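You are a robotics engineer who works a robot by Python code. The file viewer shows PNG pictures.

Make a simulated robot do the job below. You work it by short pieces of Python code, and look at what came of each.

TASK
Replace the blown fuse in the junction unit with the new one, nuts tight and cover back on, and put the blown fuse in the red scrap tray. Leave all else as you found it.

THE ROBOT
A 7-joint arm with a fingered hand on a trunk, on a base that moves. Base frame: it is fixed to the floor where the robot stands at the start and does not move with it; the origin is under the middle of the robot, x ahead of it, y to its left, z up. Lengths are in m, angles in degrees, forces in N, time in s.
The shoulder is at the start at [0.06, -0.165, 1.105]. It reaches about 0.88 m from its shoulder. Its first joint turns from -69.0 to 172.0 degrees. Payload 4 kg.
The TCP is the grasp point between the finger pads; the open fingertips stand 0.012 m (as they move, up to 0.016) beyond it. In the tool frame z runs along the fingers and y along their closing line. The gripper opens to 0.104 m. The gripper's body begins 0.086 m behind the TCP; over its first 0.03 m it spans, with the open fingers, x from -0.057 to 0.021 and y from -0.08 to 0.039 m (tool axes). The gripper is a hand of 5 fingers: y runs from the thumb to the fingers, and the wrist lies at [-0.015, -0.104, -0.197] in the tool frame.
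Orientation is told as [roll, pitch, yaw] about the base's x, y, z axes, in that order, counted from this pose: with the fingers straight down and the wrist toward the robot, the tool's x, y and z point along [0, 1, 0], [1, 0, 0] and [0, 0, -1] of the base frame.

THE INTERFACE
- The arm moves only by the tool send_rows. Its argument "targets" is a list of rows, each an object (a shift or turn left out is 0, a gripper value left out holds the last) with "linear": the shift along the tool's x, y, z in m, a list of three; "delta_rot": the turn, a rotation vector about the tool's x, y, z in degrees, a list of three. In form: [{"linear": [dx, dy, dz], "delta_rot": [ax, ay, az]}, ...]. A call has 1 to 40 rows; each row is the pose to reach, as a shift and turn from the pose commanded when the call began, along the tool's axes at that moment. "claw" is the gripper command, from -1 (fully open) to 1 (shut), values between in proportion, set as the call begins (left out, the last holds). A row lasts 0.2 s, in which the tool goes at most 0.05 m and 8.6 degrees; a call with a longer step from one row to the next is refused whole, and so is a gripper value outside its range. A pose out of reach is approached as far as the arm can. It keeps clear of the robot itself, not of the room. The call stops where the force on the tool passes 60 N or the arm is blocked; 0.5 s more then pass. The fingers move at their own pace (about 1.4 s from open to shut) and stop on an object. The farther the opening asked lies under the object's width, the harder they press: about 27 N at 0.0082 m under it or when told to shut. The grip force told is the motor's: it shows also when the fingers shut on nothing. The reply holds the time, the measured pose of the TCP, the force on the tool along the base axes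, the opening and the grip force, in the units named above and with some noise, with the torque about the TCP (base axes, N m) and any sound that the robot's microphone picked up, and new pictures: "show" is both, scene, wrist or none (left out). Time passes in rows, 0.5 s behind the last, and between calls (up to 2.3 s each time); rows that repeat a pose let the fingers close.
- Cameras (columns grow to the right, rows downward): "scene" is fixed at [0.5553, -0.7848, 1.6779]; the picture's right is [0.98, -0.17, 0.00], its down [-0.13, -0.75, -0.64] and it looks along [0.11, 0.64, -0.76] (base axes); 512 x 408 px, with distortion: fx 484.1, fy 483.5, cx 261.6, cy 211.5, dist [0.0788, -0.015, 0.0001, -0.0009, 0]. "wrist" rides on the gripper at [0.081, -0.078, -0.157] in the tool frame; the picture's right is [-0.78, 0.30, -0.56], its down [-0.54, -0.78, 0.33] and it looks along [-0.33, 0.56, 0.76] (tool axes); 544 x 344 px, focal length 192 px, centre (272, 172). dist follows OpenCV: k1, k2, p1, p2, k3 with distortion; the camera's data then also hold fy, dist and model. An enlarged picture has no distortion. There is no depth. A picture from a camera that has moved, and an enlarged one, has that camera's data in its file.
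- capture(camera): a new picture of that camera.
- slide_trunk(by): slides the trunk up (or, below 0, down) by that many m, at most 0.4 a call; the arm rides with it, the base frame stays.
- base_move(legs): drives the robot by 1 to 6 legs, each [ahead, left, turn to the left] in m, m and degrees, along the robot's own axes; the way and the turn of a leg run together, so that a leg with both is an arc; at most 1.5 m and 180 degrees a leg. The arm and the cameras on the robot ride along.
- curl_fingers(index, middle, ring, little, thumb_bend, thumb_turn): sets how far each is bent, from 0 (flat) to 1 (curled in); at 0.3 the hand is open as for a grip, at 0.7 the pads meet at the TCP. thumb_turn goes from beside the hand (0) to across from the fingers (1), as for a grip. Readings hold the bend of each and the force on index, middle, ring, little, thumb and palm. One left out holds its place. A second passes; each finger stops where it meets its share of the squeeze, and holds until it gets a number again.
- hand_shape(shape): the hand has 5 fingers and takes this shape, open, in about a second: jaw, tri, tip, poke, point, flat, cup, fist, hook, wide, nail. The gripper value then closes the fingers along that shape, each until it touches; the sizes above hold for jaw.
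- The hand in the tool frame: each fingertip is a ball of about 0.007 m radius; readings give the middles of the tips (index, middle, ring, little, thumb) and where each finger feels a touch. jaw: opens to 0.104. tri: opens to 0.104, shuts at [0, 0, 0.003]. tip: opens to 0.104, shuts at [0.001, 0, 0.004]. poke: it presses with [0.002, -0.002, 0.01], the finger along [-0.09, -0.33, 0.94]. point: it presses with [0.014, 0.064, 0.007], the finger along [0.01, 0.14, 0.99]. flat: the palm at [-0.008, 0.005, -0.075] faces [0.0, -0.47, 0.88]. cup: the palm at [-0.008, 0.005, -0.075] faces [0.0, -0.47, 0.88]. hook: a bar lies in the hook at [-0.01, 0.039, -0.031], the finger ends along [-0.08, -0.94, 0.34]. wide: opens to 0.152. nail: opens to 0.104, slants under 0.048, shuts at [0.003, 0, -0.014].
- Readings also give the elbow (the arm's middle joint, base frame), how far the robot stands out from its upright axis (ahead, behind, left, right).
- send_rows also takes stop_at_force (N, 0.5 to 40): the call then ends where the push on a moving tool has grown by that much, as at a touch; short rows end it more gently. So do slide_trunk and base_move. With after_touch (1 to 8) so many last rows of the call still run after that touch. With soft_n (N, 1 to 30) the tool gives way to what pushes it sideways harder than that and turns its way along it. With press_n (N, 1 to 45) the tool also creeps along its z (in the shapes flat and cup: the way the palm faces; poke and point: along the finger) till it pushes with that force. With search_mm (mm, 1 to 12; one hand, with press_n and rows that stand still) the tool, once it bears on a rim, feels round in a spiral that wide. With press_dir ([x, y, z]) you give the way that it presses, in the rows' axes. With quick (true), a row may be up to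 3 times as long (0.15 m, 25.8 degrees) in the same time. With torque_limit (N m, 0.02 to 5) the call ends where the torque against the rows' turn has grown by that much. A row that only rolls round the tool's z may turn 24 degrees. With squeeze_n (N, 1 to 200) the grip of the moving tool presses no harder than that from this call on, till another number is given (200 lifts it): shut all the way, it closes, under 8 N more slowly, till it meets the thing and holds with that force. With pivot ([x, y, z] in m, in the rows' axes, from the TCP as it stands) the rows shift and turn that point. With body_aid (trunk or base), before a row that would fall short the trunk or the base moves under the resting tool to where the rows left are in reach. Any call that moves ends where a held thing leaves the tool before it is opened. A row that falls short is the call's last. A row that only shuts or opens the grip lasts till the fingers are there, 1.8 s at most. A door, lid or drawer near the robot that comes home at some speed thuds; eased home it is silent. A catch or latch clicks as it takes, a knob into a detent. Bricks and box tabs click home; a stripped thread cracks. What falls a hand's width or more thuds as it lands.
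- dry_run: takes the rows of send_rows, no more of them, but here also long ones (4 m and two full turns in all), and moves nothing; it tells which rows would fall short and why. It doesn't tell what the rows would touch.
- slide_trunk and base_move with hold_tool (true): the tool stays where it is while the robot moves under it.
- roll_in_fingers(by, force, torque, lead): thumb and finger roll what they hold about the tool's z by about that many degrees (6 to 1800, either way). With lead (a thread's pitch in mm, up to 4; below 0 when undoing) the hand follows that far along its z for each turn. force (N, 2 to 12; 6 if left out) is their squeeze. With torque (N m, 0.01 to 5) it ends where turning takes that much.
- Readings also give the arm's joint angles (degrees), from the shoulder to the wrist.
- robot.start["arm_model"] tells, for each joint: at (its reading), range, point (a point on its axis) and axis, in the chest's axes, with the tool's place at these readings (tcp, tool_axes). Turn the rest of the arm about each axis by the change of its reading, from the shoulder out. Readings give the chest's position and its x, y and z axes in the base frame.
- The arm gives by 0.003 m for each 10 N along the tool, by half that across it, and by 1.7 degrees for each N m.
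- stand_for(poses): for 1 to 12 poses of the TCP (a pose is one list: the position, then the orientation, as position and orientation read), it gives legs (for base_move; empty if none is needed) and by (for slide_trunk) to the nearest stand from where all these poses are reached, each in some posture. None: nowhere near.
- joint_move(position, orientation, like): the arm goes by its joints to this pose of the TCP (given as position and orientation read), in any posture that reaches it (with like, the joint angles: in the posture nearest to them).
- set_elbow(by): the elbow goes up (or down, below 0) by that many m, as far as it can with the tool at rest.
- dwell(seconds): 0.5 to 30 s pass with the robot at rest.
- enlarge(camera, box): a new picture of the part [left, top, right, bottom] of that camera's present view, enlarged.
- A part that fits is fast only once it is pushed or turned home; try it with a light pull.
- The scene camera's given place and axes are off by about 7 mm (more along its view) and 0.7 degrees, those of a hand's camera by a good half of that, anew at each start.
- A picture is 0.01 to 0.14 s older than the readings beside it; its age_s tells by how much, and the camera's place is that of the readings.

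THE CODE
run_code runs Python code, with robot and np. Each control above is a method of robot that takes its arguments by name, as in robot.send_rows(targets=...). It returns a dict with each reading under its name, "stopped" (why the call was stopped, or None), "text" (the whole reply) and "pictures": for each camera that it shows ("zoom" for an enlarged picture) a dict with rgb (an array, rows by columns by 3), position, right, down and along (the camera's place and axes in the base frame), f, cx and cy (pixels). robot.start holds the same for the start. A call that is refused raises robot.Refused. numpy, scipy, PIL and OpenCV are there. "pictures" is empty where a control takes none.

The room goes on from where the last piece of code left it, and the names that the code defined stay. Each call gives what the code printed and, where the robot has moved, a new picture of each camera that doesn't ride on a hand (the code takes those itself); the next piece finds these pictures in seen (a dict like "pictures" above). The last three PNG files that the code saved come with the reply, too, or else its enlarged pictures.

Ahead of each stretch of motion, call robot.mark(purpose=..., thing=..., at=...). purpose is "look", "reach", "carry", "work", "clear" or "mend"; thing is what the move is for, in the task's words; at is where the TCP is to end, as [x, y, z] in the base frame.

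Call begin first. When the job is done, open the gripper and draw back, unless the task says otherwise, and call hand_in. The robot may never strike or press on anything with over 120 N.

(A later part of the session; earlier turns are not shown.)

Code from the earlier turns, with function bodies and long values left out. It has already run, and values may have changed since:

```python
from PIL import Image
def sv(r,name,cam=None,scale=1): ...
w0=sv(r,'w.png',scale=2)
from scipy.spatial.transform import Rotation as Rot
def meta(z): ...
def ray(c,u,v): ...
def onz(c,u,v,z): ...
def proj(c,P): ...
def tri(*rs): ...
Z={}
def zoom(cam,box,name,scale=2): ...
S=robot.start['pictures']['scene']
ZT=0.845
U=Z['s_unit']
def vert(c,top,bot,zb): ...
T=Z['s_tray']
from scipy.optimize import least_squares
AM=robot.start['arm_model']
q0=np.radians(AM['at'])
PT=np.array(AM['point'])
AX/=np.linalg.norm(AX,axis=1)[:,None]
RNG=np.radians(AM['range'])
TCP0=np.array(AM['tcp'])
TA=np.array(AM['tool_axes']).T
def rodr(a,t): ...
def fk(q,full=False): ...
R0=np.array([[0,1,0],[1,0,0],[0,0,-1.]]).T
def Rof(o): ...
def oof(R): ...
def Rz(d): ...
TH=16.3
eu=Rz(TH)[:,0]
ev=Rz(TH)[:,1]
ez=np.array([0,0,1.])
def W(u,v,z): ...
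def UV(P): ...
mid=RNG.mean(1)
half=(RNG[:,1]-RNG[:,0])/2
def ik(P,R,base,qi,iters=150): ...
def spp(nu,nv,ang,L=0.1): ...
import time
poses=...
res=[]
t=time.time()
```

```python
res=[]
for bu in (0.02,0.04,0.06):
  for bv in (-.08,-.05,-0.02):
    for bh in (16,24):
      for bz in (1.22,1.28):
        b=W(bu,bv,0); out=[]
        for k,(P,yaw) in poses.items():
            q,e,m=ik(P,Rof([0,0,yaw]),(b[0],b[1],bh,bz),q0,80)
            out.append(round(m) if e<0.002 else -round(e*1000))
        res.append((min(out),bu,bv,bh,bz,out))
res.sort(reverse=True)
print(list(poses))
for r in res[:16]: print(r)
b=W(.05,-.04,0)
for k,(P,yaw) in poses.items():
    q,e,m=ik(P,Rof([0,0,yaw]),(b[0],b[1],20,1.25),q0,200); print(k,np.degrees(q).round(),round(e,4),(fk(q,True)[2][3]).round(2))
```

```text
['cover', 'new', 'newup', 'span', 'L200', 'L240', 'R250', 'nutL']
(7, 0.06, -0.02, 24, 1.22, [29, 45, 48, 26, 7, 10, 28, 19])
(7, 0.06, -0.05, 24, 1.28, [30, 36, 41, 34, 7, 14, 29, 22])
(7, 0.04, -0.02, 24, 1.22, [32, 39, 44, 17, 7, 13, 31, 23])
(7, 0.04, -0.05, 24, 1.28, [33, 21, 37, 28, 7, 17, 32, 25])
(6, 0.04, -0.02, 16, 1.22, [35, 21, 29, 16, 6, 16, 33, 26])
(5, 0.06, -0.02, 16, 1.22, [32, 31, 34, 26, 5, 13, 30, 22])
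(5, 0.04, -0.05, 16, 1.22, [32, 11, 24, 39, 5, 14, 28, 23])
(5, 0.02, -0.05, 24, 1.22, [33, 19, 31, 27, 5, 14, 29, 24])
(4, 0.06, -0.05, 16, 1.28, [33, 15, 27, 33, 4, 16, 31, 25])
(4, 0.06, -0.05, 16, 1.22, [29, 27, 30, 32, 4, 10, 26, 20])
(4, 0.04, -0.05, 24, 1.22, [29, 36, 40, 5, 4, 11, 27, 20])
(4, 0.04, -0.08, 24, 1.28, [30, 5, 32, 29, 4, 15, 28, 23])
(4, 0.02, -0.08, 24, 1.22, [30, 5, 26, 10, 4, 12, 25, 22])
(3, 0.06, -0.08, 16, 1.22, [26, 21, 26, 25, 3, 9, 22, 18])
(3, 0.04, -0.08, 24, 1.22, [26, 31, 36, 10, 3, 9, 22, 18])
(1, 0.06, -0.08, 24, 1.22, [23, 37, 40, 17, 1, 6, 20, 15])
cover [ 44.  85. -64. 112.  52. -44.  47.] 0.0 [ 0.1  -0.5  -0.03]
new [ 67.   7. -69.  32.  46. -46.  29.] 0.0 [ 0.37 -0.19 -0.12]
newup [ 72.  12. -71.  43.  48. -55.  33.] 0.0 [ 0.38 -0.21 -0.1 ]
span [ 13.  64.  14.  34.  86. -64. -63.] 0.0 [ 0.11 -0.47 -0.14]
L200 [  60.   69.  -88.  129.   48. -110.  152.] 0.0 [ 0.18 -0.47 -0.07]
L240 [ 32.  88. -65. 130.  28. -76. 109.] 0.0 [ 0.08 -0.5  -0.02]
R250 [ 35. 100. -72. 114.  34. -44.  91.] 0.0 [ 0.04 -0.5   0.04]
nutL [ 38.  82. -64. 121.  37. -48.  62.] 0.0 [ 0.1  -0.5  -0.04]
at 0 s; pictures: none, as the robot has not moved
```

```python
ST={}
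LOG=[]
def upd(r,pr=True):
    ST['P']=np.array(r['position'],float); ST['R']=Rof(r['orientation']); ST['r']=r; LOG.append({k:v for k,v in r.items() if k not in('pictures','text')})
    if pr:
        print('t',r['clock'],'P',r['position'],'uv',UV(ST['P']),'o',r['orientation'],'F',r['wrist_force'],'T',r['torque'],'w',r['gripper_width'],'ff',r['finger_force'],'stop',r['stopped'])
        ex=[l for l in r['text'].split('\n') if l.split(':')[0] not in ('clock','position','orientation','wrist_force','torque','gripper_width','finger_force','shape','bend','finger forces','fingertips','joint angles','elbow','trunk travel left (down, up)','robot x, y, heading','stands out','chest position','chest axes')]
        if ex: print('   ',ex)
    return r
robot.mark(purpose='reach',thing='cover of the junction unit',at=[0.637,-0.204,0.932])
r=upd(robot.base_move(legs=[[0.062,-0.034,20]]))
print(r['text'])
r=upd(robot.slide_trunk(by=0.135,hold_tool=True))
print(r['text'])
```

```text
t 1.8 P [0.3545, 0.2483, 1.1141] uv [0.4099 0.1388 1.1141] o [0.1, 0.1, 20.0] F [0.0, -0.5, -0.7] T [-0.02, 0.01, -0.03] w 0.1034 ff 0.0 stop None
clock: 1.8
position: [0.3545, 0.2483, 1.1141]
orientation: [0.1, 0.1, 20.0]
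wrist_force: [0.0, -0.5, -0.7]
torque: [-0.02, 0.01, -0.03]
gripper_width: 0.1034
finger_force: 0.0
shape: jaw
bend: [0.3, 0.3, 0.3, 0.3, 0.3, 0.97]
finger forces: [0.1, 0.1, 0.0, 0.0, 0.1, 0.1]
fingertips: [[0.006, 0.058, 0.0035], [-0.0109, 0.0593, 0.0044], [-0.0273, 0.0586, 0.0005], [-0.0432, 0.0571, -0.0185], [-0.0005, -0.0604, 0.002]]
joint angles: [118.7, 2.5, -74.7, 108.1, 86.5, -106.6, 104.0]
elbow: [0.4558, -0.0519, 1.2728]
trunk travel left (down, up): [-0.6, 0.31]
robot x, y, heading: [0.0612, -0.0189, 20.1]
stands out: [0.441, 0.24, 0.24, 0.24]
chest position: [0.0686, -0.022, 1.105]
chest axes: [[0.9398, 0.3417, -0.0024], [-0.3417, 0.9398, 0.0006], [0.0025, 0.0002, 1.0]]
t 4.4 P [0.355, 0.2482, 1.1146] uv [0.4104 0.1386 1.1146] o [0.1, 0.2, 20.1] F [0.1, 0.0, -0.4] T [-0.01, 0.0, -0.01] w 0.1034 ff 0.0 stop None
clock: 4.4
position: [0.355, 0.2482, 1.1146]
orientation: [0.1, 0.2, 20.1]
wrist_force: [0.1, 0.0, -0.4]
torque: [-0.01, 0.0, -0.01]
gripper_width: 0.1034
finger_force: 0.0
shape: jaw
bend: [0.3, 0.3, 0.3, 0.3, 0.3, 0.97]
finger forces: [0.0, 0.1, 0.1, 0.1, 0.1, 0.0]
fingertips: [[0.006, 0.058, 0.0035], [-0.0109, 0.0593, 0.0044], [-0.0273, 0.0586, 0.0005], [-0.0432, 0.0571, -0.0185], [-0.0005, -0.0604, 0.002]]
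joint angles: [107.8, 0.9, -88.5, 118.5, 73.5, -99.9, 115.9]
elbow: [0.4777, -0.0317, 1.3444]
trunk travel left (down, up): [-0.735, 0.175]
robot x, y, heading: [0.0615, -0.0191, 20.1]
stands out: [0.463, 0.24, 0.24, 0.24]
chest position: [0.0702, -0.0215, 1.2402]
chest axes: [[0.9396, 0.3421, -0.0024], [-0.3421, 0.9397, 0.0005], [0.0024, 0.0003, 1.0]]
at 4 s; pictures: scene
```

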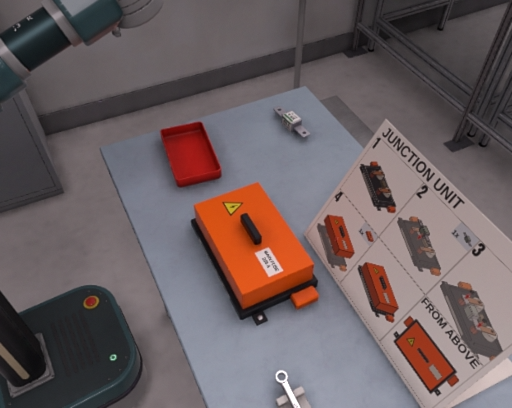

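```python
def plan(wps,vmax=0.04,wmax=7.0,blend=True,ease=True,P0=None,Rs=None,nmin=1):
    """rows through waypoints [(P,R)], smooth; returns absolute poses"""
    P0=ST['P'] if P0 is None else P0; Rs=ST['R'] if Rs is None else Rs
    pts=[np.r_[P0,0,0,0]]+[np.r_[P,Rot.from_matrix(R@Rs.T).as_rotvec()] for P,R in wps]
    pts=np.array(pts)
    if blend and len(pts)>2:
        new=[pts[0]]
        for i in range(1,len(pts)-1):
            a,b,c=pts[i-1],pts[i],pts[i+1]
            la=np.linalg.norm((b-a)[:3])+1e-9;lc=np.linalg.norm((c-b)[:3])+1e-9
            d=min(0.45*la,0.45*lc,blend if isinstance(blend,float) else 0.05)
            A=b+(a-b)*d/la;C=b+(c-b)*d/lc
            for t in np.linspace(0,1,9): new.append((1-t)**2*A+2*t*(1-t)*b+t*t*C)
        new.append(pts[-1]);pts=np.array(new)
    d=np.diff(pts,axis=0)
    cost=np.maximum(np.linalg.norm(d[:,:3],axis=1)/vmax,np.degrees(np.linalg.norm(d[:,3:],axis=1))/wmax)+1e-9
    s=np.r_[0,np.cumsum(cost)];L=s[-1]
    n=max(nmin,int(np.ceil(L+(1.6 if ease and L>1 else 0))))
    w=np.ones(n)
    if ease and n>=3:
        w[0]=0.5;w[-1]=0.3
        if n>=5: w[-2]=0.7
    ss=np.cumsum(w)/w.sum()*L
    out=[]
    for x in ss:
        p=np.array([np.interp(x,s,pts[:,k]) for k in range(6)])
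        out.append((p[:3],Rot.from_rotvec(p[3:]).as_matrix()@Rs))
    return out
def rows_of(poses,P0=None,Rs=None):
    P0=ST['P'] if P0 is None else P0; Rs=ST['R'] if Rs is None else Rs
    return [{'linear':[round(float(x),5) for x in Rs.T@(P-P0)],'delta_rot':[round(float(x),3) for x in Rot.from_matrix(Rs.T@R).as_rotvec(degrees=True)]} for P,R in poses]
def go(wps,vmax=0.04,wmax=7.0,blend=True,ease=True,dry=False,hold=0,nmin=1,**kw):
    ps=plan(wps,vmax,wmax,blend,ease,nmin=nmin); ps+= [ps[-1]]*hold
    rows=rows_of(ps)
    if dry: 
        t=robot.dry_run(targets=rows)['text']; print(len(rows),t); return
    r=upd(robot.send_rows(targets=rows,**kw))
    print('    err mm',((ST['P']-wps[-1][0])*1000).round(1),'q',r['joint angles'])
    return r
def RY(y): return Rof([0,0,y])
def cap(name,cam='wrist',scale=2):
    r=robot.capture(camera=cam); z=dict(r['pictures'][cam])
    im=Image.fromarray(np.asarray(z['rgb']).astype(np.uint8)); im=im.resize((im.width*scale,im.height*scale),Image.LANCZOS)
    for k in('f','cx','cy','fy'):
        if k in z: z[k]=z[k]*scale
    z['rgb']=np.asarray(im); im.save(name+'.png'); z['P']=ST['P'].copy(); z['R']=ST['R'].copy(); Z[name]=z; return z
_zoom=zoom
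def zoom(cam,box,name,scale=2):
    z=_zoom(cam,box,name,scale); z['P']=ST['P'].copy(); z['R']=ST['R'].copy(); z['cam']=cam; return z
def wcam(P=None,R=None):
    P=ST['P'] if P is None else P; R=ST['R'] if R is None else R
    return {'position':P+R@WC_p,'right':R@WC_R[:,0],'down':R@WC_R[:,1],'along':R@WC_R[:,2],'f':192.2,'cx':272,'cy':172}
Rst=Rof(robot.start['orientation']);Pst=np.array(robot.start['position'])
WC_p=Rst.T@(w0['position']-Pst); WC_R=Rst.T@np.array([w0['right'],w0['down'],w0['along']]).T
print(WC_p,WC_R.T)
def zat(cam,Pw,wpx,name,scale=2):
    c=wcam() if cam=='wrist' else S
    Wd,Hd=(544,344) if cam=='wrist' else (512,408)
    u,v=proj(c,Pw); h=wpx*Hd/Wd
    l=min(max(u-wpx/2,0),Wd-wpx);t=min(max(v-h/2,0),Hd-h)
    return zoom(cam,[l,t,l+wpx,t+h],name,scale)
cap('wA')
zat('wrist',[0.806,0.183,0.866],90,'wA_fuse')
go([(np.array([0.634,-0.203,1.0]),RY(TH))],dry=True)
```

```text
[ 0.0813 -0.078  -0.1565] [[-0.7752  0.2987 -0.5567]
 [-0.5374 -0.7749  0.3326]
 [-0.3321  0.557   0.7612]]
16 every row is in reach
fingertips at the last pose, as now bent (base frame): [[0.686, -0.18, 0.998], [0.692, -0.196, 0.997], [0.696, -0.212, 1.001], [0.699, -0.227, 1.02], [0.575, -0.219, 0.999]]
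at 4 s; pictures: scene, wA.png, wA_fuse.png
```

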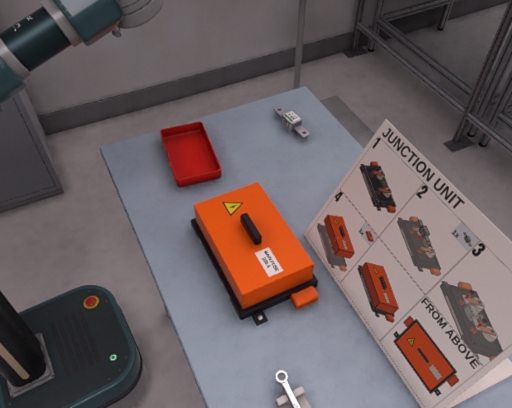

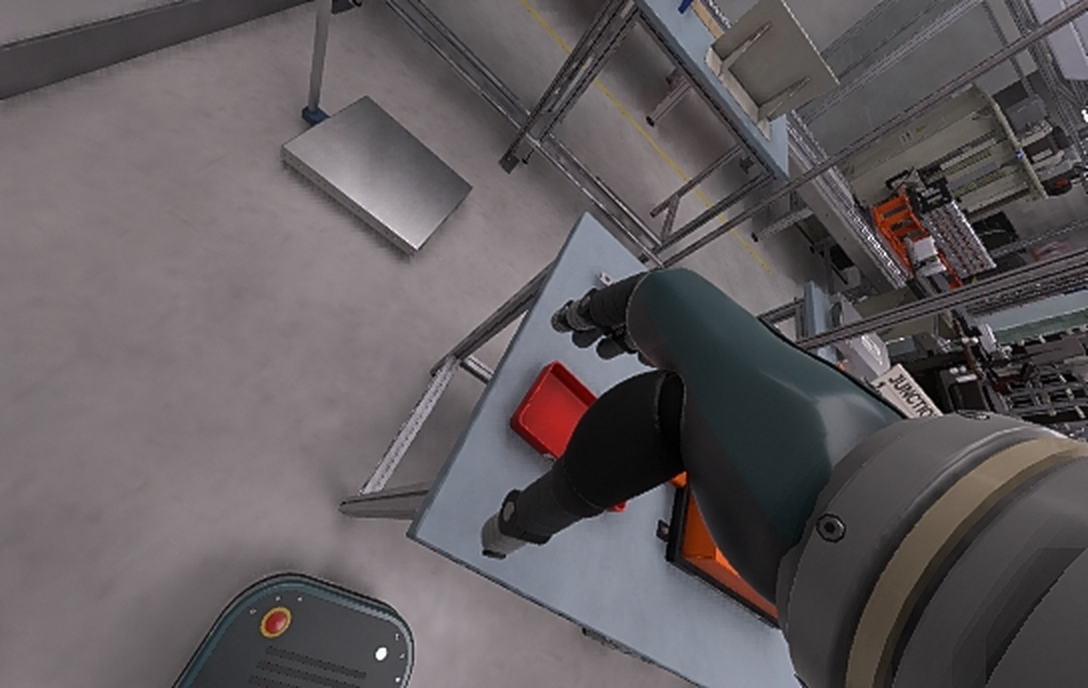

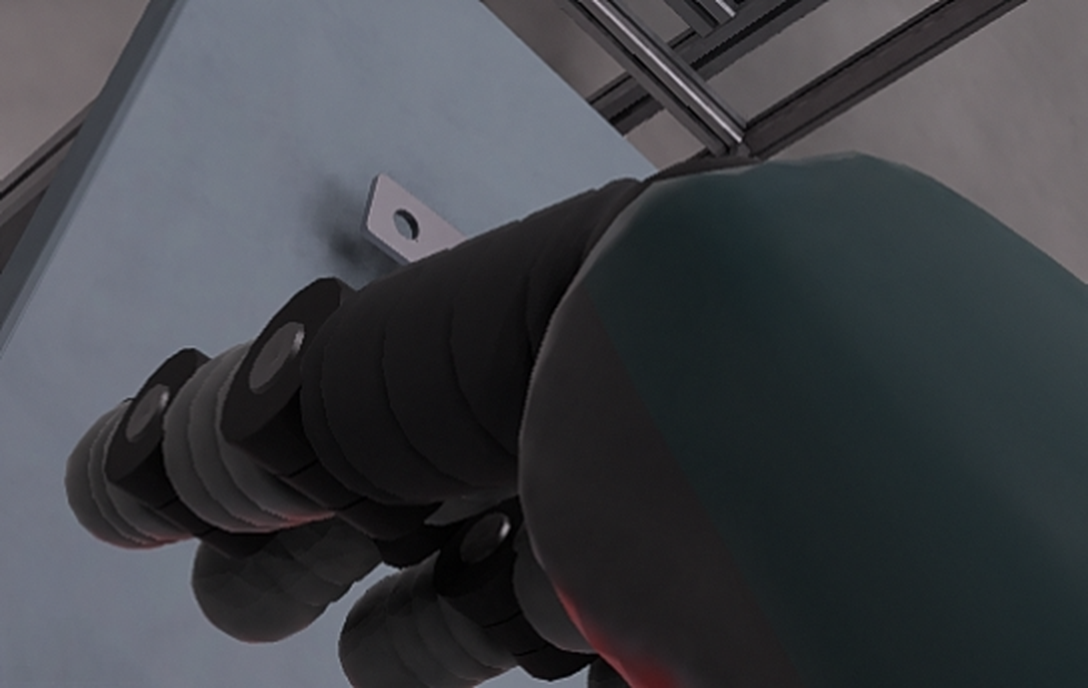

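```python
robot.mark(purpose='reach',thing='cover of the junction unit',at=[0.637,-0.204,0.934])
r=go([(np.array([0.62,-0.17,1.05]),RY(TH)),(np.array([0.636,-0.203,0.985]),RY(TH))],claw=0.0)
cap('wB')
zat('wrist',[0.637,-0.204,0.935],150,'wB_h')
zat('scene',[0.637,-0.204,0.95],120,'sB_h')
print(r['fingertips'])
```

```text
t 8.6 P [0.6331, -0.2017, 0.9845] uv [ 0.551  -0.3713  0.9845] o [0.1, -0.2, 16.1] F [-0.3, 0.2, 0.9] T [0.0, -0.02, 0.01] w 0.0515 ff 0.1 stop None
    ["joints allow a turn about the tool's z of: [130.0, -200.0]"]
    err mm [-2.9  1.3 -0.5] q [92.1, 89.8, -103.4, 119.0, 58.8, -50.7, 44.8]
[[0.0064, 0.0338, 0.0033], [-0.0106, 0.0328, 0.0034], [-0.0271, 0.034, 0.0006], [-0.0433, 0.0358, -0.0117], [0.0, -0.0334, 0.0028]]
at 9 s; pictures: scene, wB.png, wB_h.png, sB_h.png
```

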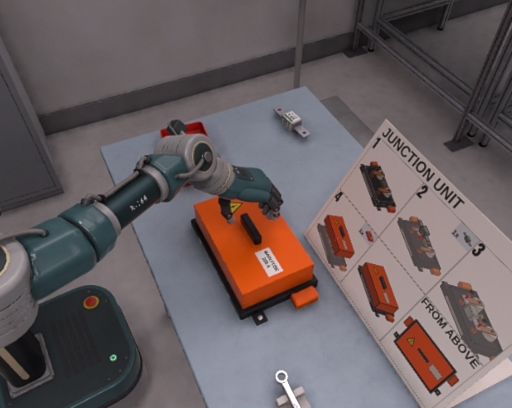

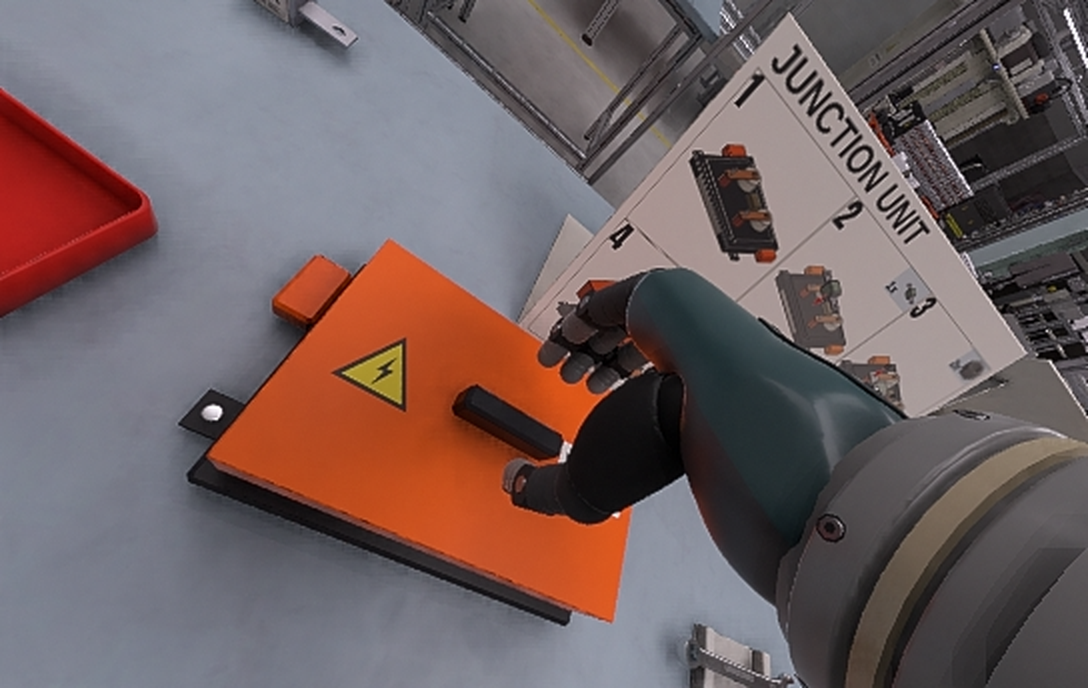

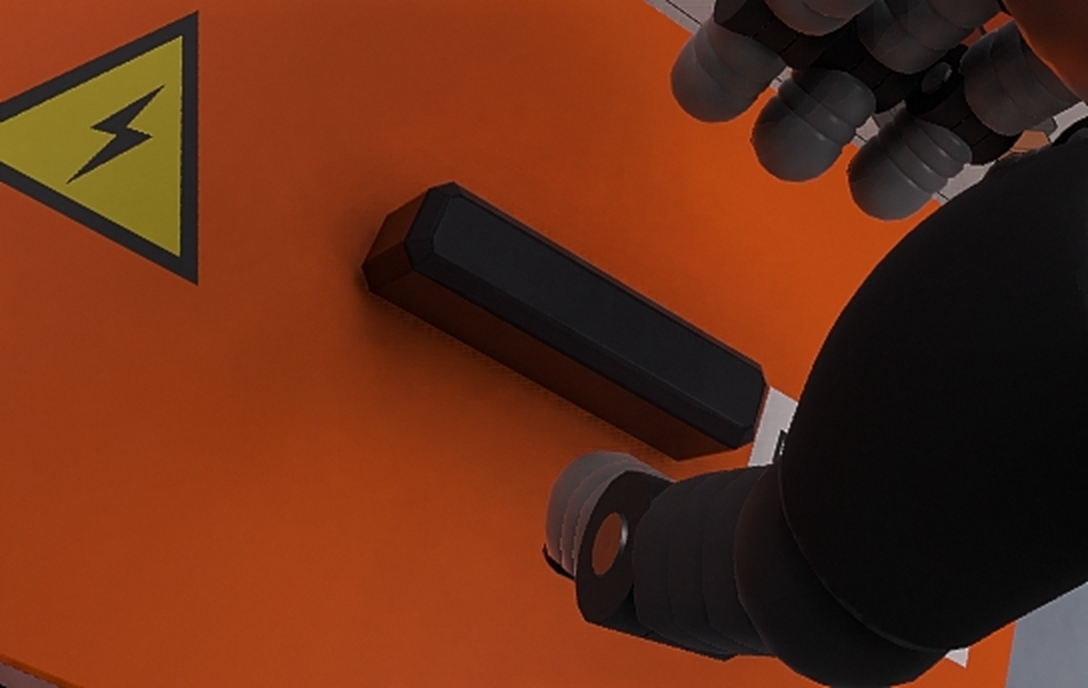

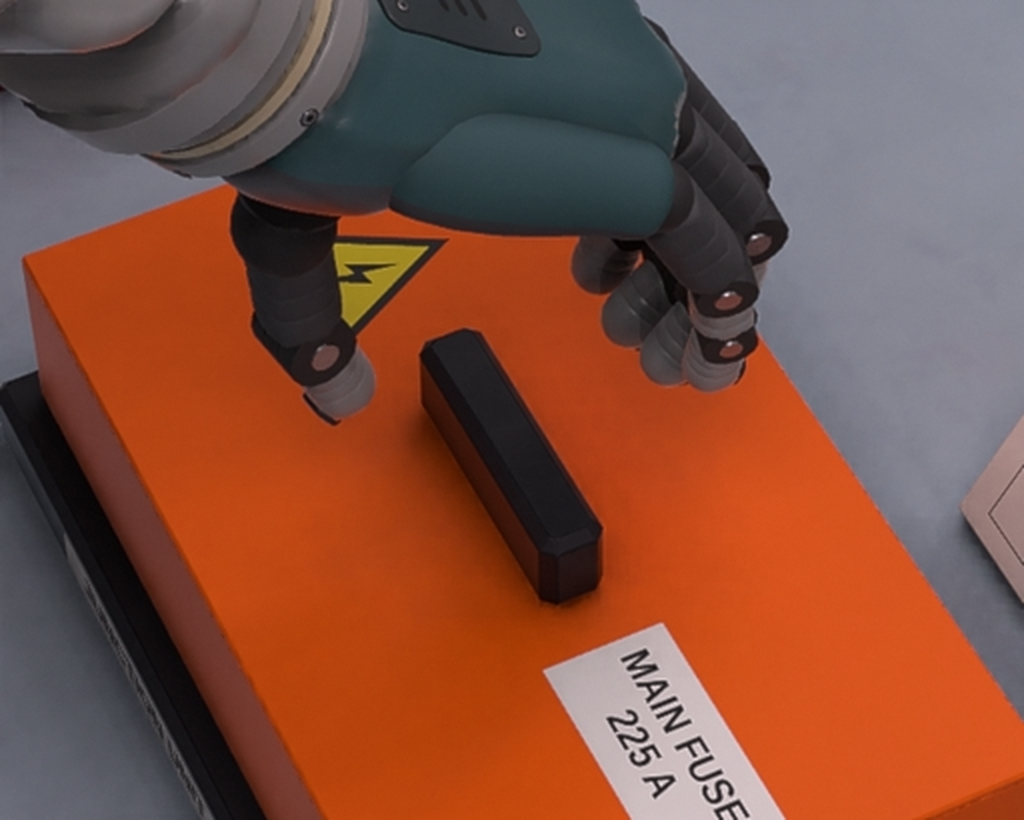

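```python
zoom('wrist',[80,105,260,260],'wB_1')
zoom('wrist',[120,0,210,57],'wB_2')
zoom('wrist',[280,287,400,344],'wB_3')
```

```text
at 9 s; pictures: wB_1.png, wB_2.png, wB_3.png
```

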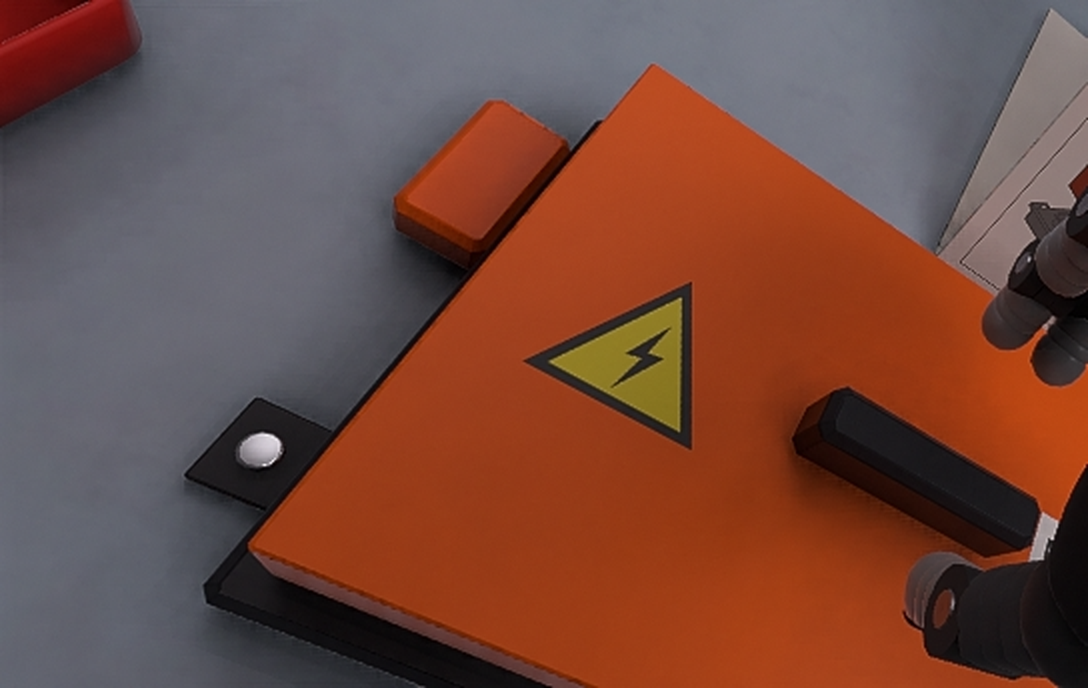

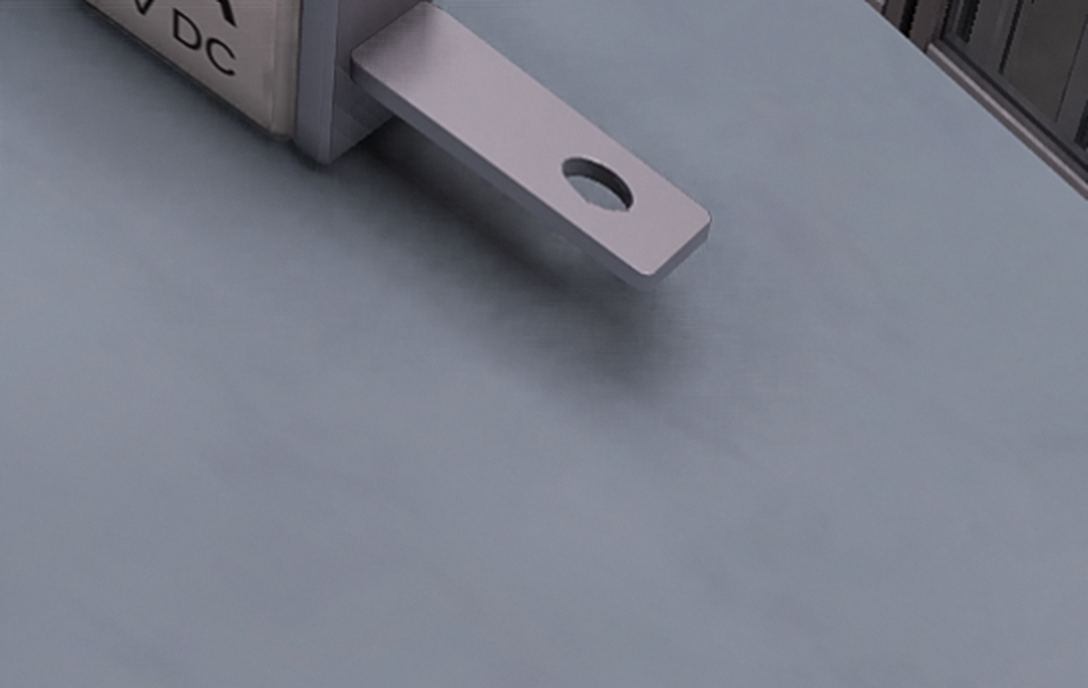

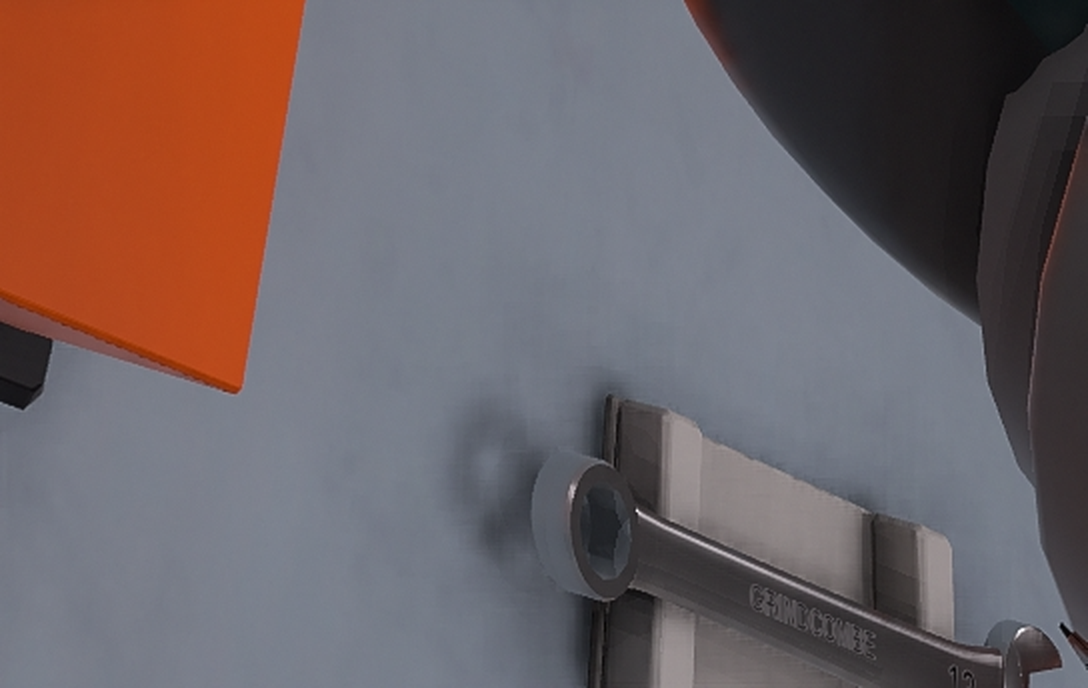

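```python
zoom('wrist',[340,0,460,76],'wB_4')
zoom('scene',[350,105,435,173],'sB_4')
zoom('scene',[230,255,330,335],'sB_5')
```

```text
at 9 s; pictures: wB_4.png, sB_4.png, sB_5.png
```

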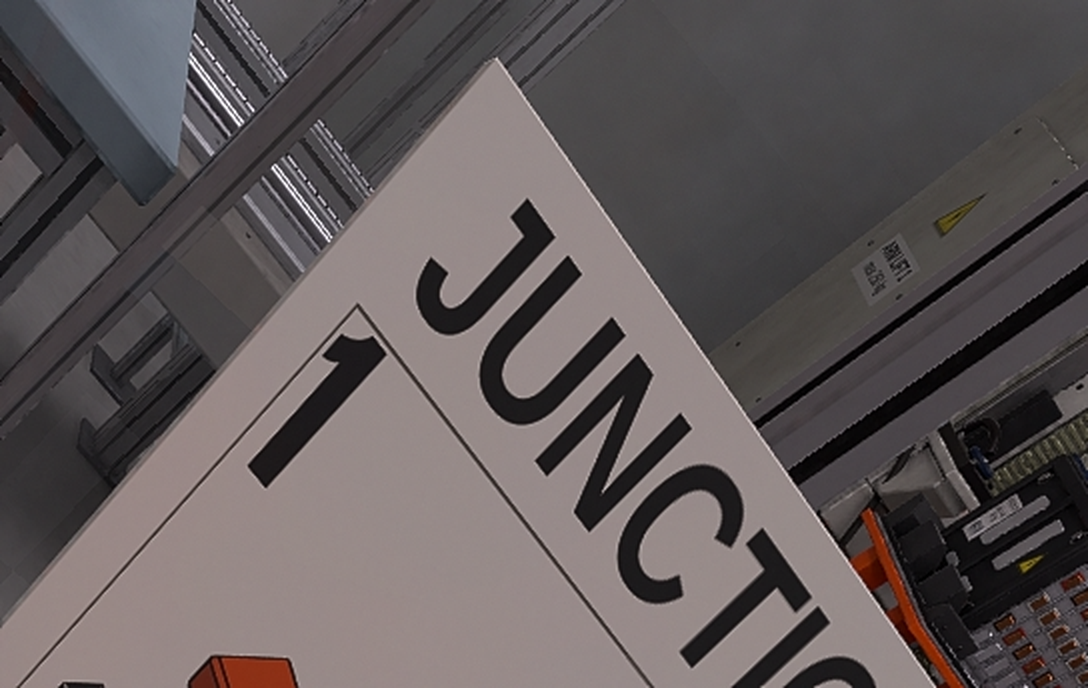

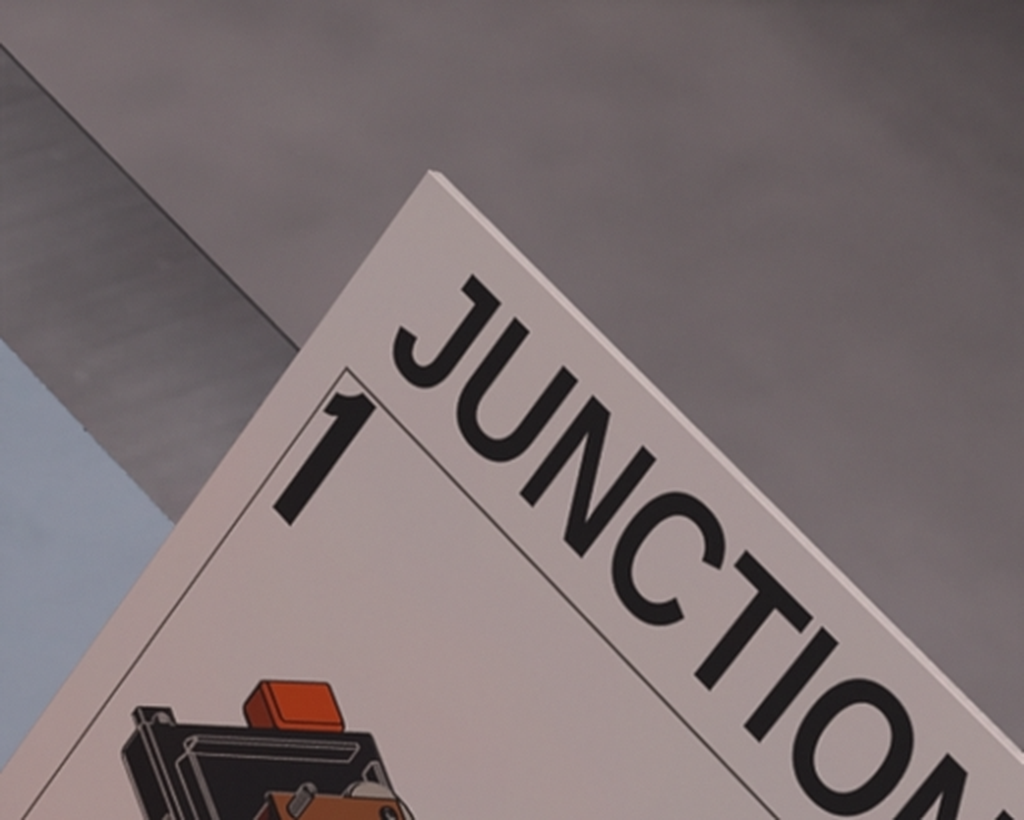

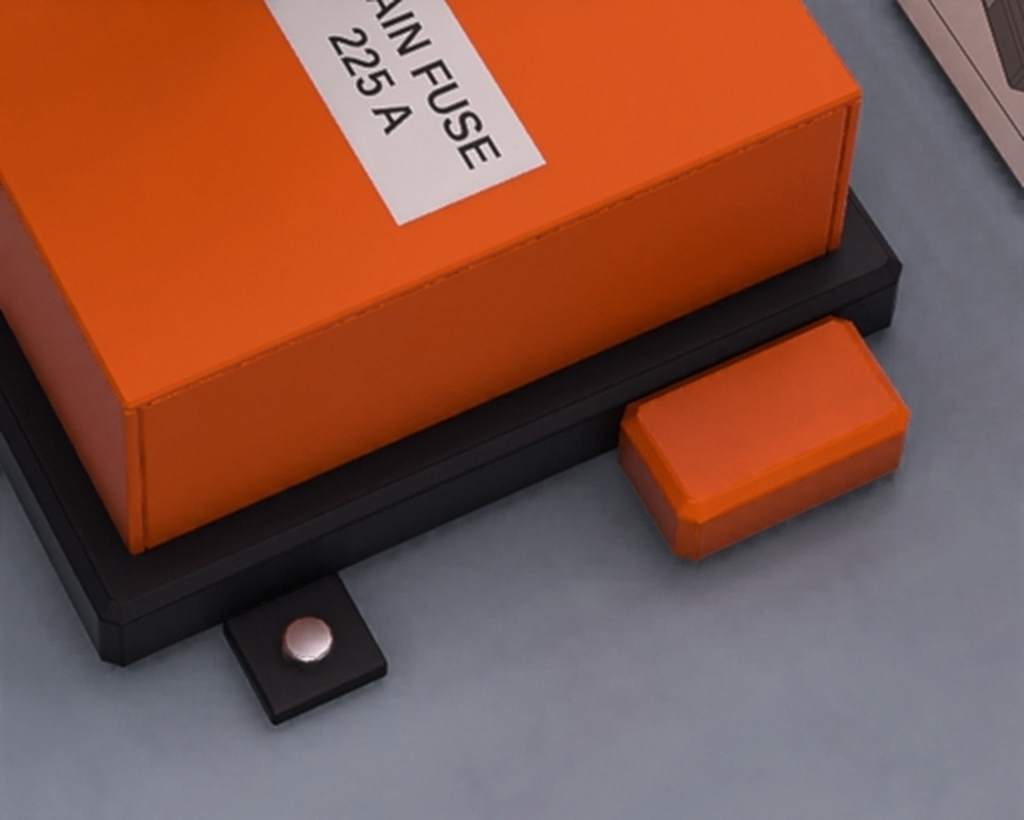

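```python
zoom('scene',[250,340,335,408],'s_ring'); import os; os.remove('s_ring.png')
for k in ('s_fuse','s_tray','s_unit'): Z[k]['cam']='scene'
for k in ('w_fuse','w_tray'): Z[k].update(cam='wrist',P=Pst,R=Rst)
for k in ('wA','wB'): Z[k]['cam']='wrist'
OBS=[] # (feature,img,u,v,sigma px)
TOBS=[] # tool-frame known points (img,point,u,v,sigma)
def ob(f,*a,s=1.5):
    for img,u,v in a: OBS.append((f,img,u,v,s))
ob('nh1',('s_fuse',353,235),('w_fuse',398,293),('wA_fuse',405,224))
ob('nh2',('s_fuse',651,512),('w_fuse',757,459),('wB_2',597,184))
ob('tA',('s_unit',352,153),('wB_1',523,361));ob('tB',('s_unit',456,157),('wB_1',692,282));ob('tC',('s_unit',394,221),('wB_1',692,450))
ob('c1',('s_unit',217,168),('wB_1',249,549),s=2);ob('c2',('s_unit',527,58),('wB_1',654,64),s=2);ob('c4',('sB_5',129,408),('wB_3',241,391),s=2)
ob('k1',('sB_4',346,368),('wB_4',358,305));ob('k2',('sB_4',710,690),('wB_4',692,668))
ob('ring',('s_ring',380,443),('wB_3',603,530),s=2)
ob('tc1',('s_tray',73,330),('w_tray',134,630),('wA',409,536),s=3)
ob('hd1',('sB_h',455,341),('wB_h',443,225),s=5)
ft=np.array(ST['r']['fingertips'])
for i,(u,v) in zip((4,0,1,2),[(347,390),(600,265),(632,318),(668,358)]): TOBS.append(('sB_h',ft[i],u,v,3))
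for i,(u,v) in zip((0,1,2),[(712,78),(797,138),(892,175)]): TOBS.append(('wB_h',ft[i],u,v,4))
CAL=np.zeros(12)
def key(z): return tuple(np.round(z['P'],5))
def corr(z,cal=None,dp=None):
    cal=CAL if cal is None else cal
    c={k:z[k] for k in z if k!='rgb'}
    Rc=np.array([z['right'],z['down'],z['along']]).T
    U_,_,Vt=np.linalg.svd(Rc);Rc=U_@Vt
    d=cal[:6] if z['cam']=='scene' else cal[6:]
    pos=np.array(z['position'])+Rc@d[:3]; Rn=Rc@Rot.from_rotvec(d[3:]).as_matrix()
    if dp is not None and z['cam']=='wrist':
        Rd=Rot.from_rotvec(dp[3:]).as_matrix(); pos=z['P']+dp[:3]+Rd@(pos-z['P']); Rn=Rd@Rn
    c.update(position=pos,right=Rn[:,0],down=Rn[:,1],along=Rn[:,2]); return c
FE={};DP={}
def ba(pr=True):
    global CAL
    fs=sorted({o[0] for o in OBS}); 
    ks=sorted({key(Z[o[1]]) for o in OBS if Z[o[1]]['cam']=='wrist'}|{key(Z[o[0]]) for o in TOBS})
    X0=[tri(*[ray(corr(Z[o[1]]),o[2],o[3]) for o in OBS if o[0]==f])[0] for f in fs]
    x0=np.r_[CAL,np.ravel(X0),np.zeros(6*len(ks))]; nf=len(fs)
    imgs={o[1] for o in OBS}|{o[0] for o in TOBS}
    def res(x,parts=False):
        cal=x[:12];X=x[12:12+3*nf].reshape(-1,3);D=dict(zip(ks,x[12+3*nf:].reshape(-1,6)))
        C={i:corr(Z[i],cal,D.get(key(Z[i])) if Z[i]['cam']=='wrist' else None) for i in imgs}
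        r=[(proj(C[i],X[fs.index(f)])-[u,v])/s for f,i,u,v,s in OBS]
        for i,p,u,v,s in TOBS:
            z=Z[i];d=D[key(z)]; Pw=z['P']+d[:3]+Rot.from_rotvec(d[3:]).as_matrix()@z['R']@p
            r.append((proj(C[i],Pw)-[u,v])/s)
        if parts: return r
        pri=cal/np.r_[.005,.005,.008,[np.radians(.5)]*3,[.003]*3,[np.radians(.3)]*3]
        return np.r_[np.ravel(r),pri,(x[12+3*nf:].reshape(-1,6)/np.r_[[.0003]*3,[np.radians(.07)]*3]).ravel()]
    s=least_squares(res,x0,x_scale=1e-3,loss='soft_l1',f_scale=2)
    CAL=s.x[:12]; FE.update(zip(fs,s.x[12:12+3*nf].reshape(-1,3))); DP.update(zip(ks,s.x[12+3*nf:].reshape(-1,6)))
    sd=np.sqrt(np.diag(np.linalg.inv(s.jac.T@s.jac)))
    if pr:
        print('cal mm/deg',(CAL*np.tile([1e3]*3+[57.3]*3,2)).round(2),'\nsd',(sd[:12]*np.tile([1e3]*3+[57.3]*3,2)).round(2))
        r=res(s.x,True); names=[(o[0],o[1]) for o in OBS]+[('tool',o[0]) for o in TOBS]
        print('rms',np.sqrt(np.mean(np.square(r))),[(n,e.round(1).tolist()) for n,e in zip(names,r) if np.abs(e).max()>2])
        for j,f in enumerate(fs): print(f,FE[f],'uv',UV(FE[f]),'sd',(sd[12+3*j:15+3*j]*1e3).round(1))
ba()
```

```text
cal mm/deg [ -0.7   -6.2  -13.96  -0.12   0.21   0.09  -2.47   1.37  -5.61   0.19   0.14  -0.16] 
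sd [2.92 2.8  3.57 0.17 0.18 0.18 0.83 0.7  0.92 0.16 0.19 0.18]
rms 0.4384434930353137 []
c1 [ 0.5334 -0.1113  0.9248] uv [ 0.4807 -0.2565  0.9248] sd [0.8 0.8 1.9]
c2 [ 0.6774 -0.0692  0.9238] uv [ 0.6307 -0.2566  0.9238] sd [1.1 1.1 1.7]
c4 [ 0.6009 -0.3417  0.9249] uv [ 0.4808 -0.4966  0.9249] sd [0.7 0.8 0.9]
hd1 [ 0.6304 -0.1751  0.9476] uv [ 0.5559 -0.345   0.9476] sd [1.  0.8 1.7]
k1 [ 0.8915 -0.147   1.0898] uv [ 0.8144 -0.3913  1.0898] sd [1.1 1.  1.1]
k2 [ 0.9174 -0.2299  1.0954] uv [ 0.816  -0.4782  1.0954] sd [1.2 1.1 1.1]
nh1 [0.789  0.2398 0.8661] uv [0.8246 0.0087 0.8661] sd [1.2 1.8 1.7]
nh2 [0.833  0.1359 0.8667] uv [ 0.8376 -0.1033  0.8667] sd [1.  1.9 1.6]
ring [ 0.6457 -0.48    0.8732] uv [ 0.485  -0.6419  0.8732] sd [0.9 1.2 1.2]
tA [ 0.5921 -0.1143  0.9263] uv [ 0.5363 -0.2759  0.9263] sd [0.7 0.7 1.4]
tB [ 0.6365 -0.1245  0.9264] uv [ 0.576  -0.2981  0.9264] sd [0.8 0.7 1.2]
tC [ 0.6044 -0.1565  0.9271] uv [ 0.5362 -0.3198  0.9271] sd [0.7 0.6 1.2]
tc1 [0.3155 0.1904 0.8455] uv [0.3563 0.0942 0.8455] sd [1.4 1.3 2.3]
at 9 s; pictures: 036_zoom.png
```

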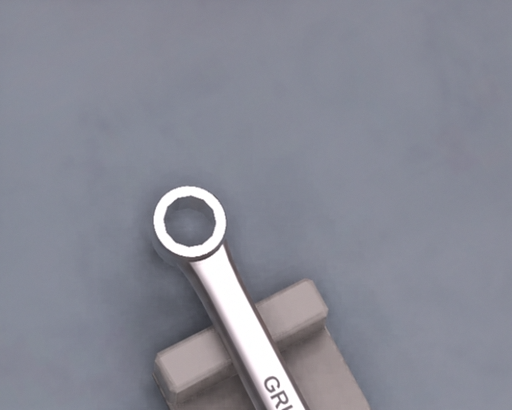

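```python
Pg=W(0.5557,-0.3745,0.9415)
robot.mark(purpose='reach',thing='cover of the junction unit',at=Pg.round(4).tolist())
r=go([(Pg+[0,0,0.02],RY(TH)),(Pg,RY(TH))],vmax=0.02)
def grip(c,n=1,**kw):
    return upd(robot.send_rows(targets=[{'linear':[0,0,0]}]*n,claw=c,**kw))
r=grip(1.0)
print(r['finger forces'],r['fingertips'])
COVER_GRIP=(ST['P'].copy(),ST['R'].copy())
zat('wrist',Pg,150,'wC_h')
zat('scene',Pg,150,'sC_h')
```

```text
t 9.9 P [0.6386, -0.2041, 0.9436] uv [ 0.5556 -0.3751  0.9436] o [-0.2, 0.1, 16.1] F [-0.3, -0.4, -0.6] T [0.02, 0.0, 0.0] w 0.0515 ff 0.0 stop None
    ["joints allow a turn about the tool's z of: [130.0, -200.0]"]
    err mm [ 0.1 -0.6  2.1] q [87.4, 87.3, -105.9, 115.8, 53.2, -45.1, 48.6]
t 12.4 P [0.6395, -0.2017, 0.9427] uv [ 0.5572 -0.3731  0.9427] o [-0.1, 0.0, 17.0] F [1.0, 2.6, 0.8] T [0.04, -0.06, 0.18] w 0.008 ff 26.9 stop None
    ['mean force: [0.58, 0.56, 0.17]', 'touch: [[0.0011, 0.0067, 0.0042], [-0.0116, 0.0069, 0.0039], [-0.0268, 0.0064, -0.0003], -, [-0.0003, -0.0084, 0.0014]]', "joints allow a turn about the tool's z of: [130.0, -200.0]"]
[16.4, 8.0, 3.8, 0.1, 24.9, 0.1] [[0.0011, 0.011, 0.0037], [-0.0111, 0.0104, 0.0041], [-0.0274, 0.0116, -0.0006], [-0.0412, 0.0079, -0.012], [-0.0012, -0.0137, 0.0013]]
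at 12 s; pictures: scene, wC_h.png, sC_h.png
```

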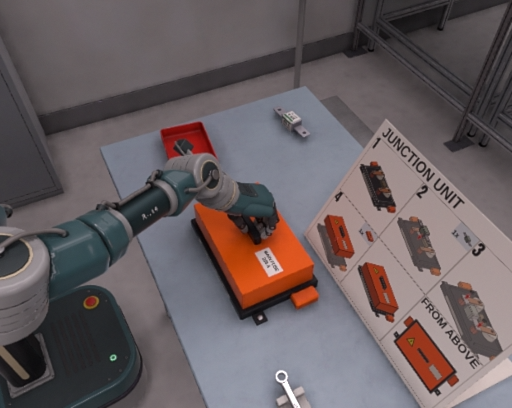

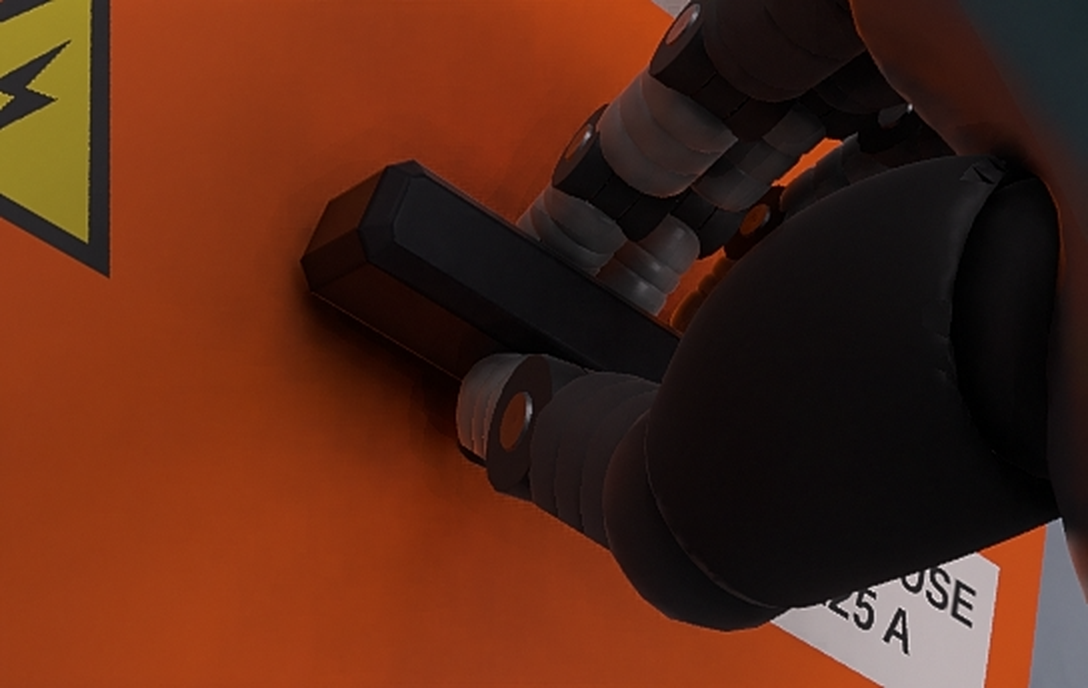

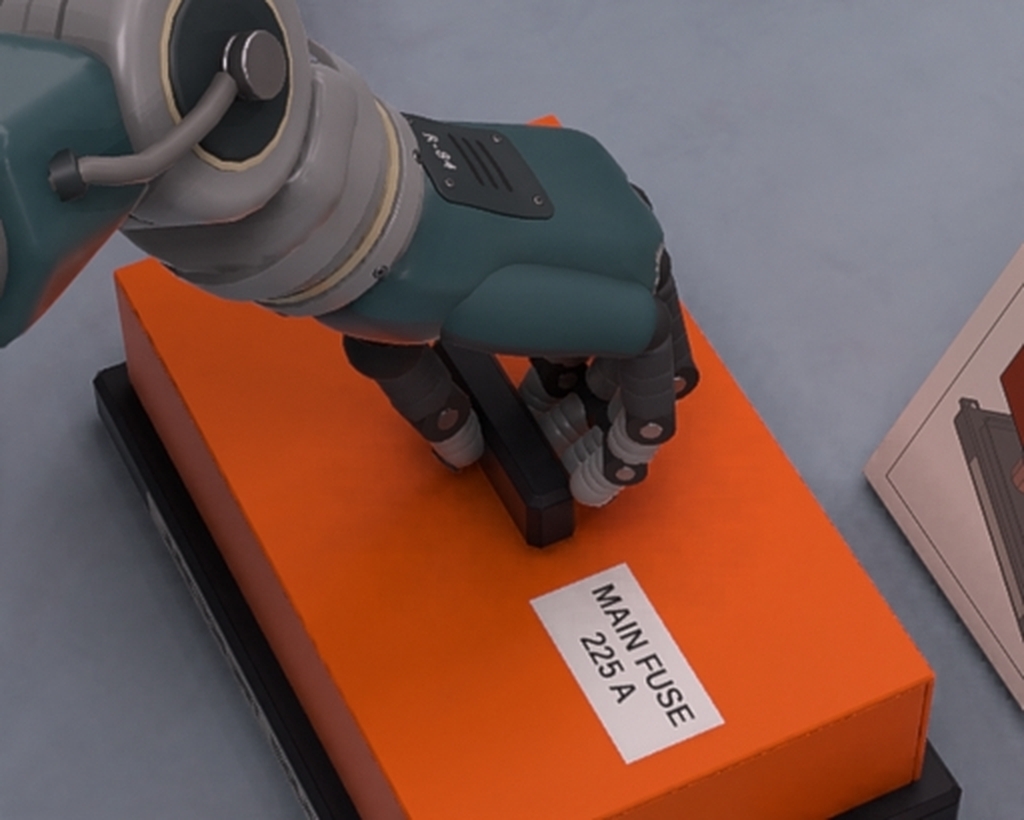

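```python
def now(pr=False,n=1):
    Ps=[];Os=[]
    for i in range(n):
        r=robot.capture(camera='wrist'); Ps.append(r['position']);Os.append(r['orientation'])
    upd(r,pr); ST['P']=np.mean(Ps,0); ST['R']=Rof(np.mean(Os,0)); return r
for i in range(3): now(True)
robot.mark(purpose='carry',thing='cover of the junction unit',at=W(0.742,-0.241,0.924).round(4).tolist())
P=ST['P'].copy();R=ST['R'].copy()
ps=[(P+[0,0,dz],R) for dz in (0.003,0.008,0.016,0.03,0.05,0.068,0.078)]
r=upd(robot.send_rows(targets=rows_of(ps)))
print(r['finger forces'])
cap('wD')
```

```text
Traceback (most recent call last):
  File "code17", line 7, in <module>
    for i in range(3): now(True)
                       ~~~^^^^^^
  File "code17", line 5, in now
    r=robot.capture(camera='wrist'); Ps.append(r['position']);Os.append(r['orientation'])
                                               ~^^^^^^^^^^^^
KeyError: 'position'
at 12 s; pictures: none, as the robot has not moved
```

```python
r=robot.capture(camera='wrist'); print(r.keys(), r['text'])
def campose(z):
    Rc=np.array([z['right'],z['down'],z['along']]).T
    U_,_,Vt=np.linalg.svd(Rc);Rc=U_@Vt
    R=Rc@WC_R.T; return np.array(z['position'])-R@WC_p,R
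U_,_,Vt=np.linalg.svd(WC_R);WC_R=U_@Vt
for i in range(4):
    z=robot.capture(camera='wrist')['pictures']['wrist']; P,R=campose(z); print(z['position'],P,oof(R))
for k in ('wA','wB','wB_h','wB_1','wB_4','wC_h'):
    P,R=campose(Z[k]); print(k,(P-Z[k]['P'])*1000,oof(R)-oof(Z[k]['R']))
```

```text
dict_keys(['stopped', 'text', 'taken', 'pictures']) taken
[ 0.541  -0.146   1.1006] [ 0.6391 -0.2015  0.9441] [-0.0156  0.0294 16.7256]
[ 0.541  -0.146   1.1006] [ 0.6391 -0.2015  0.9441] [-0.0156  0.0294 16.7256]
[ 0.541  -0.146   1.1006] [ 0.6391 -0.2015  0.9441] [-0.0156  0.0294 16.7256]
[ 0.541  -0.146   1.1006] [ 0.6391 -0.2015  0.9441] [-0.0156  0.0294 16.7256]
wA [-2.1939  2.0336 -0.5407] [ 0.1101  0.0369 -0.1196]
wB [ 0.2866 -0.6331  1.0127] [ 0.132  -0.0654 -0.2522]
wB_h [ 0.2866 -0.6331  1.0127] [ 0.132  -0.0654 -0.2522]
wB_1 [ 0.2866 -0.6331  1.0127] [ 0.132  -0.0654 -0.2522]
wB_4 [ 0.2866 -0.6331  1.0127] [ 0.132  -0.0654 -0.2522]
wC_h [-0.442   0.1913  1.3597] [ 0.0844  0.0294 -0.2744]
at 12 s; pictures: none, as the robot has not moved
```

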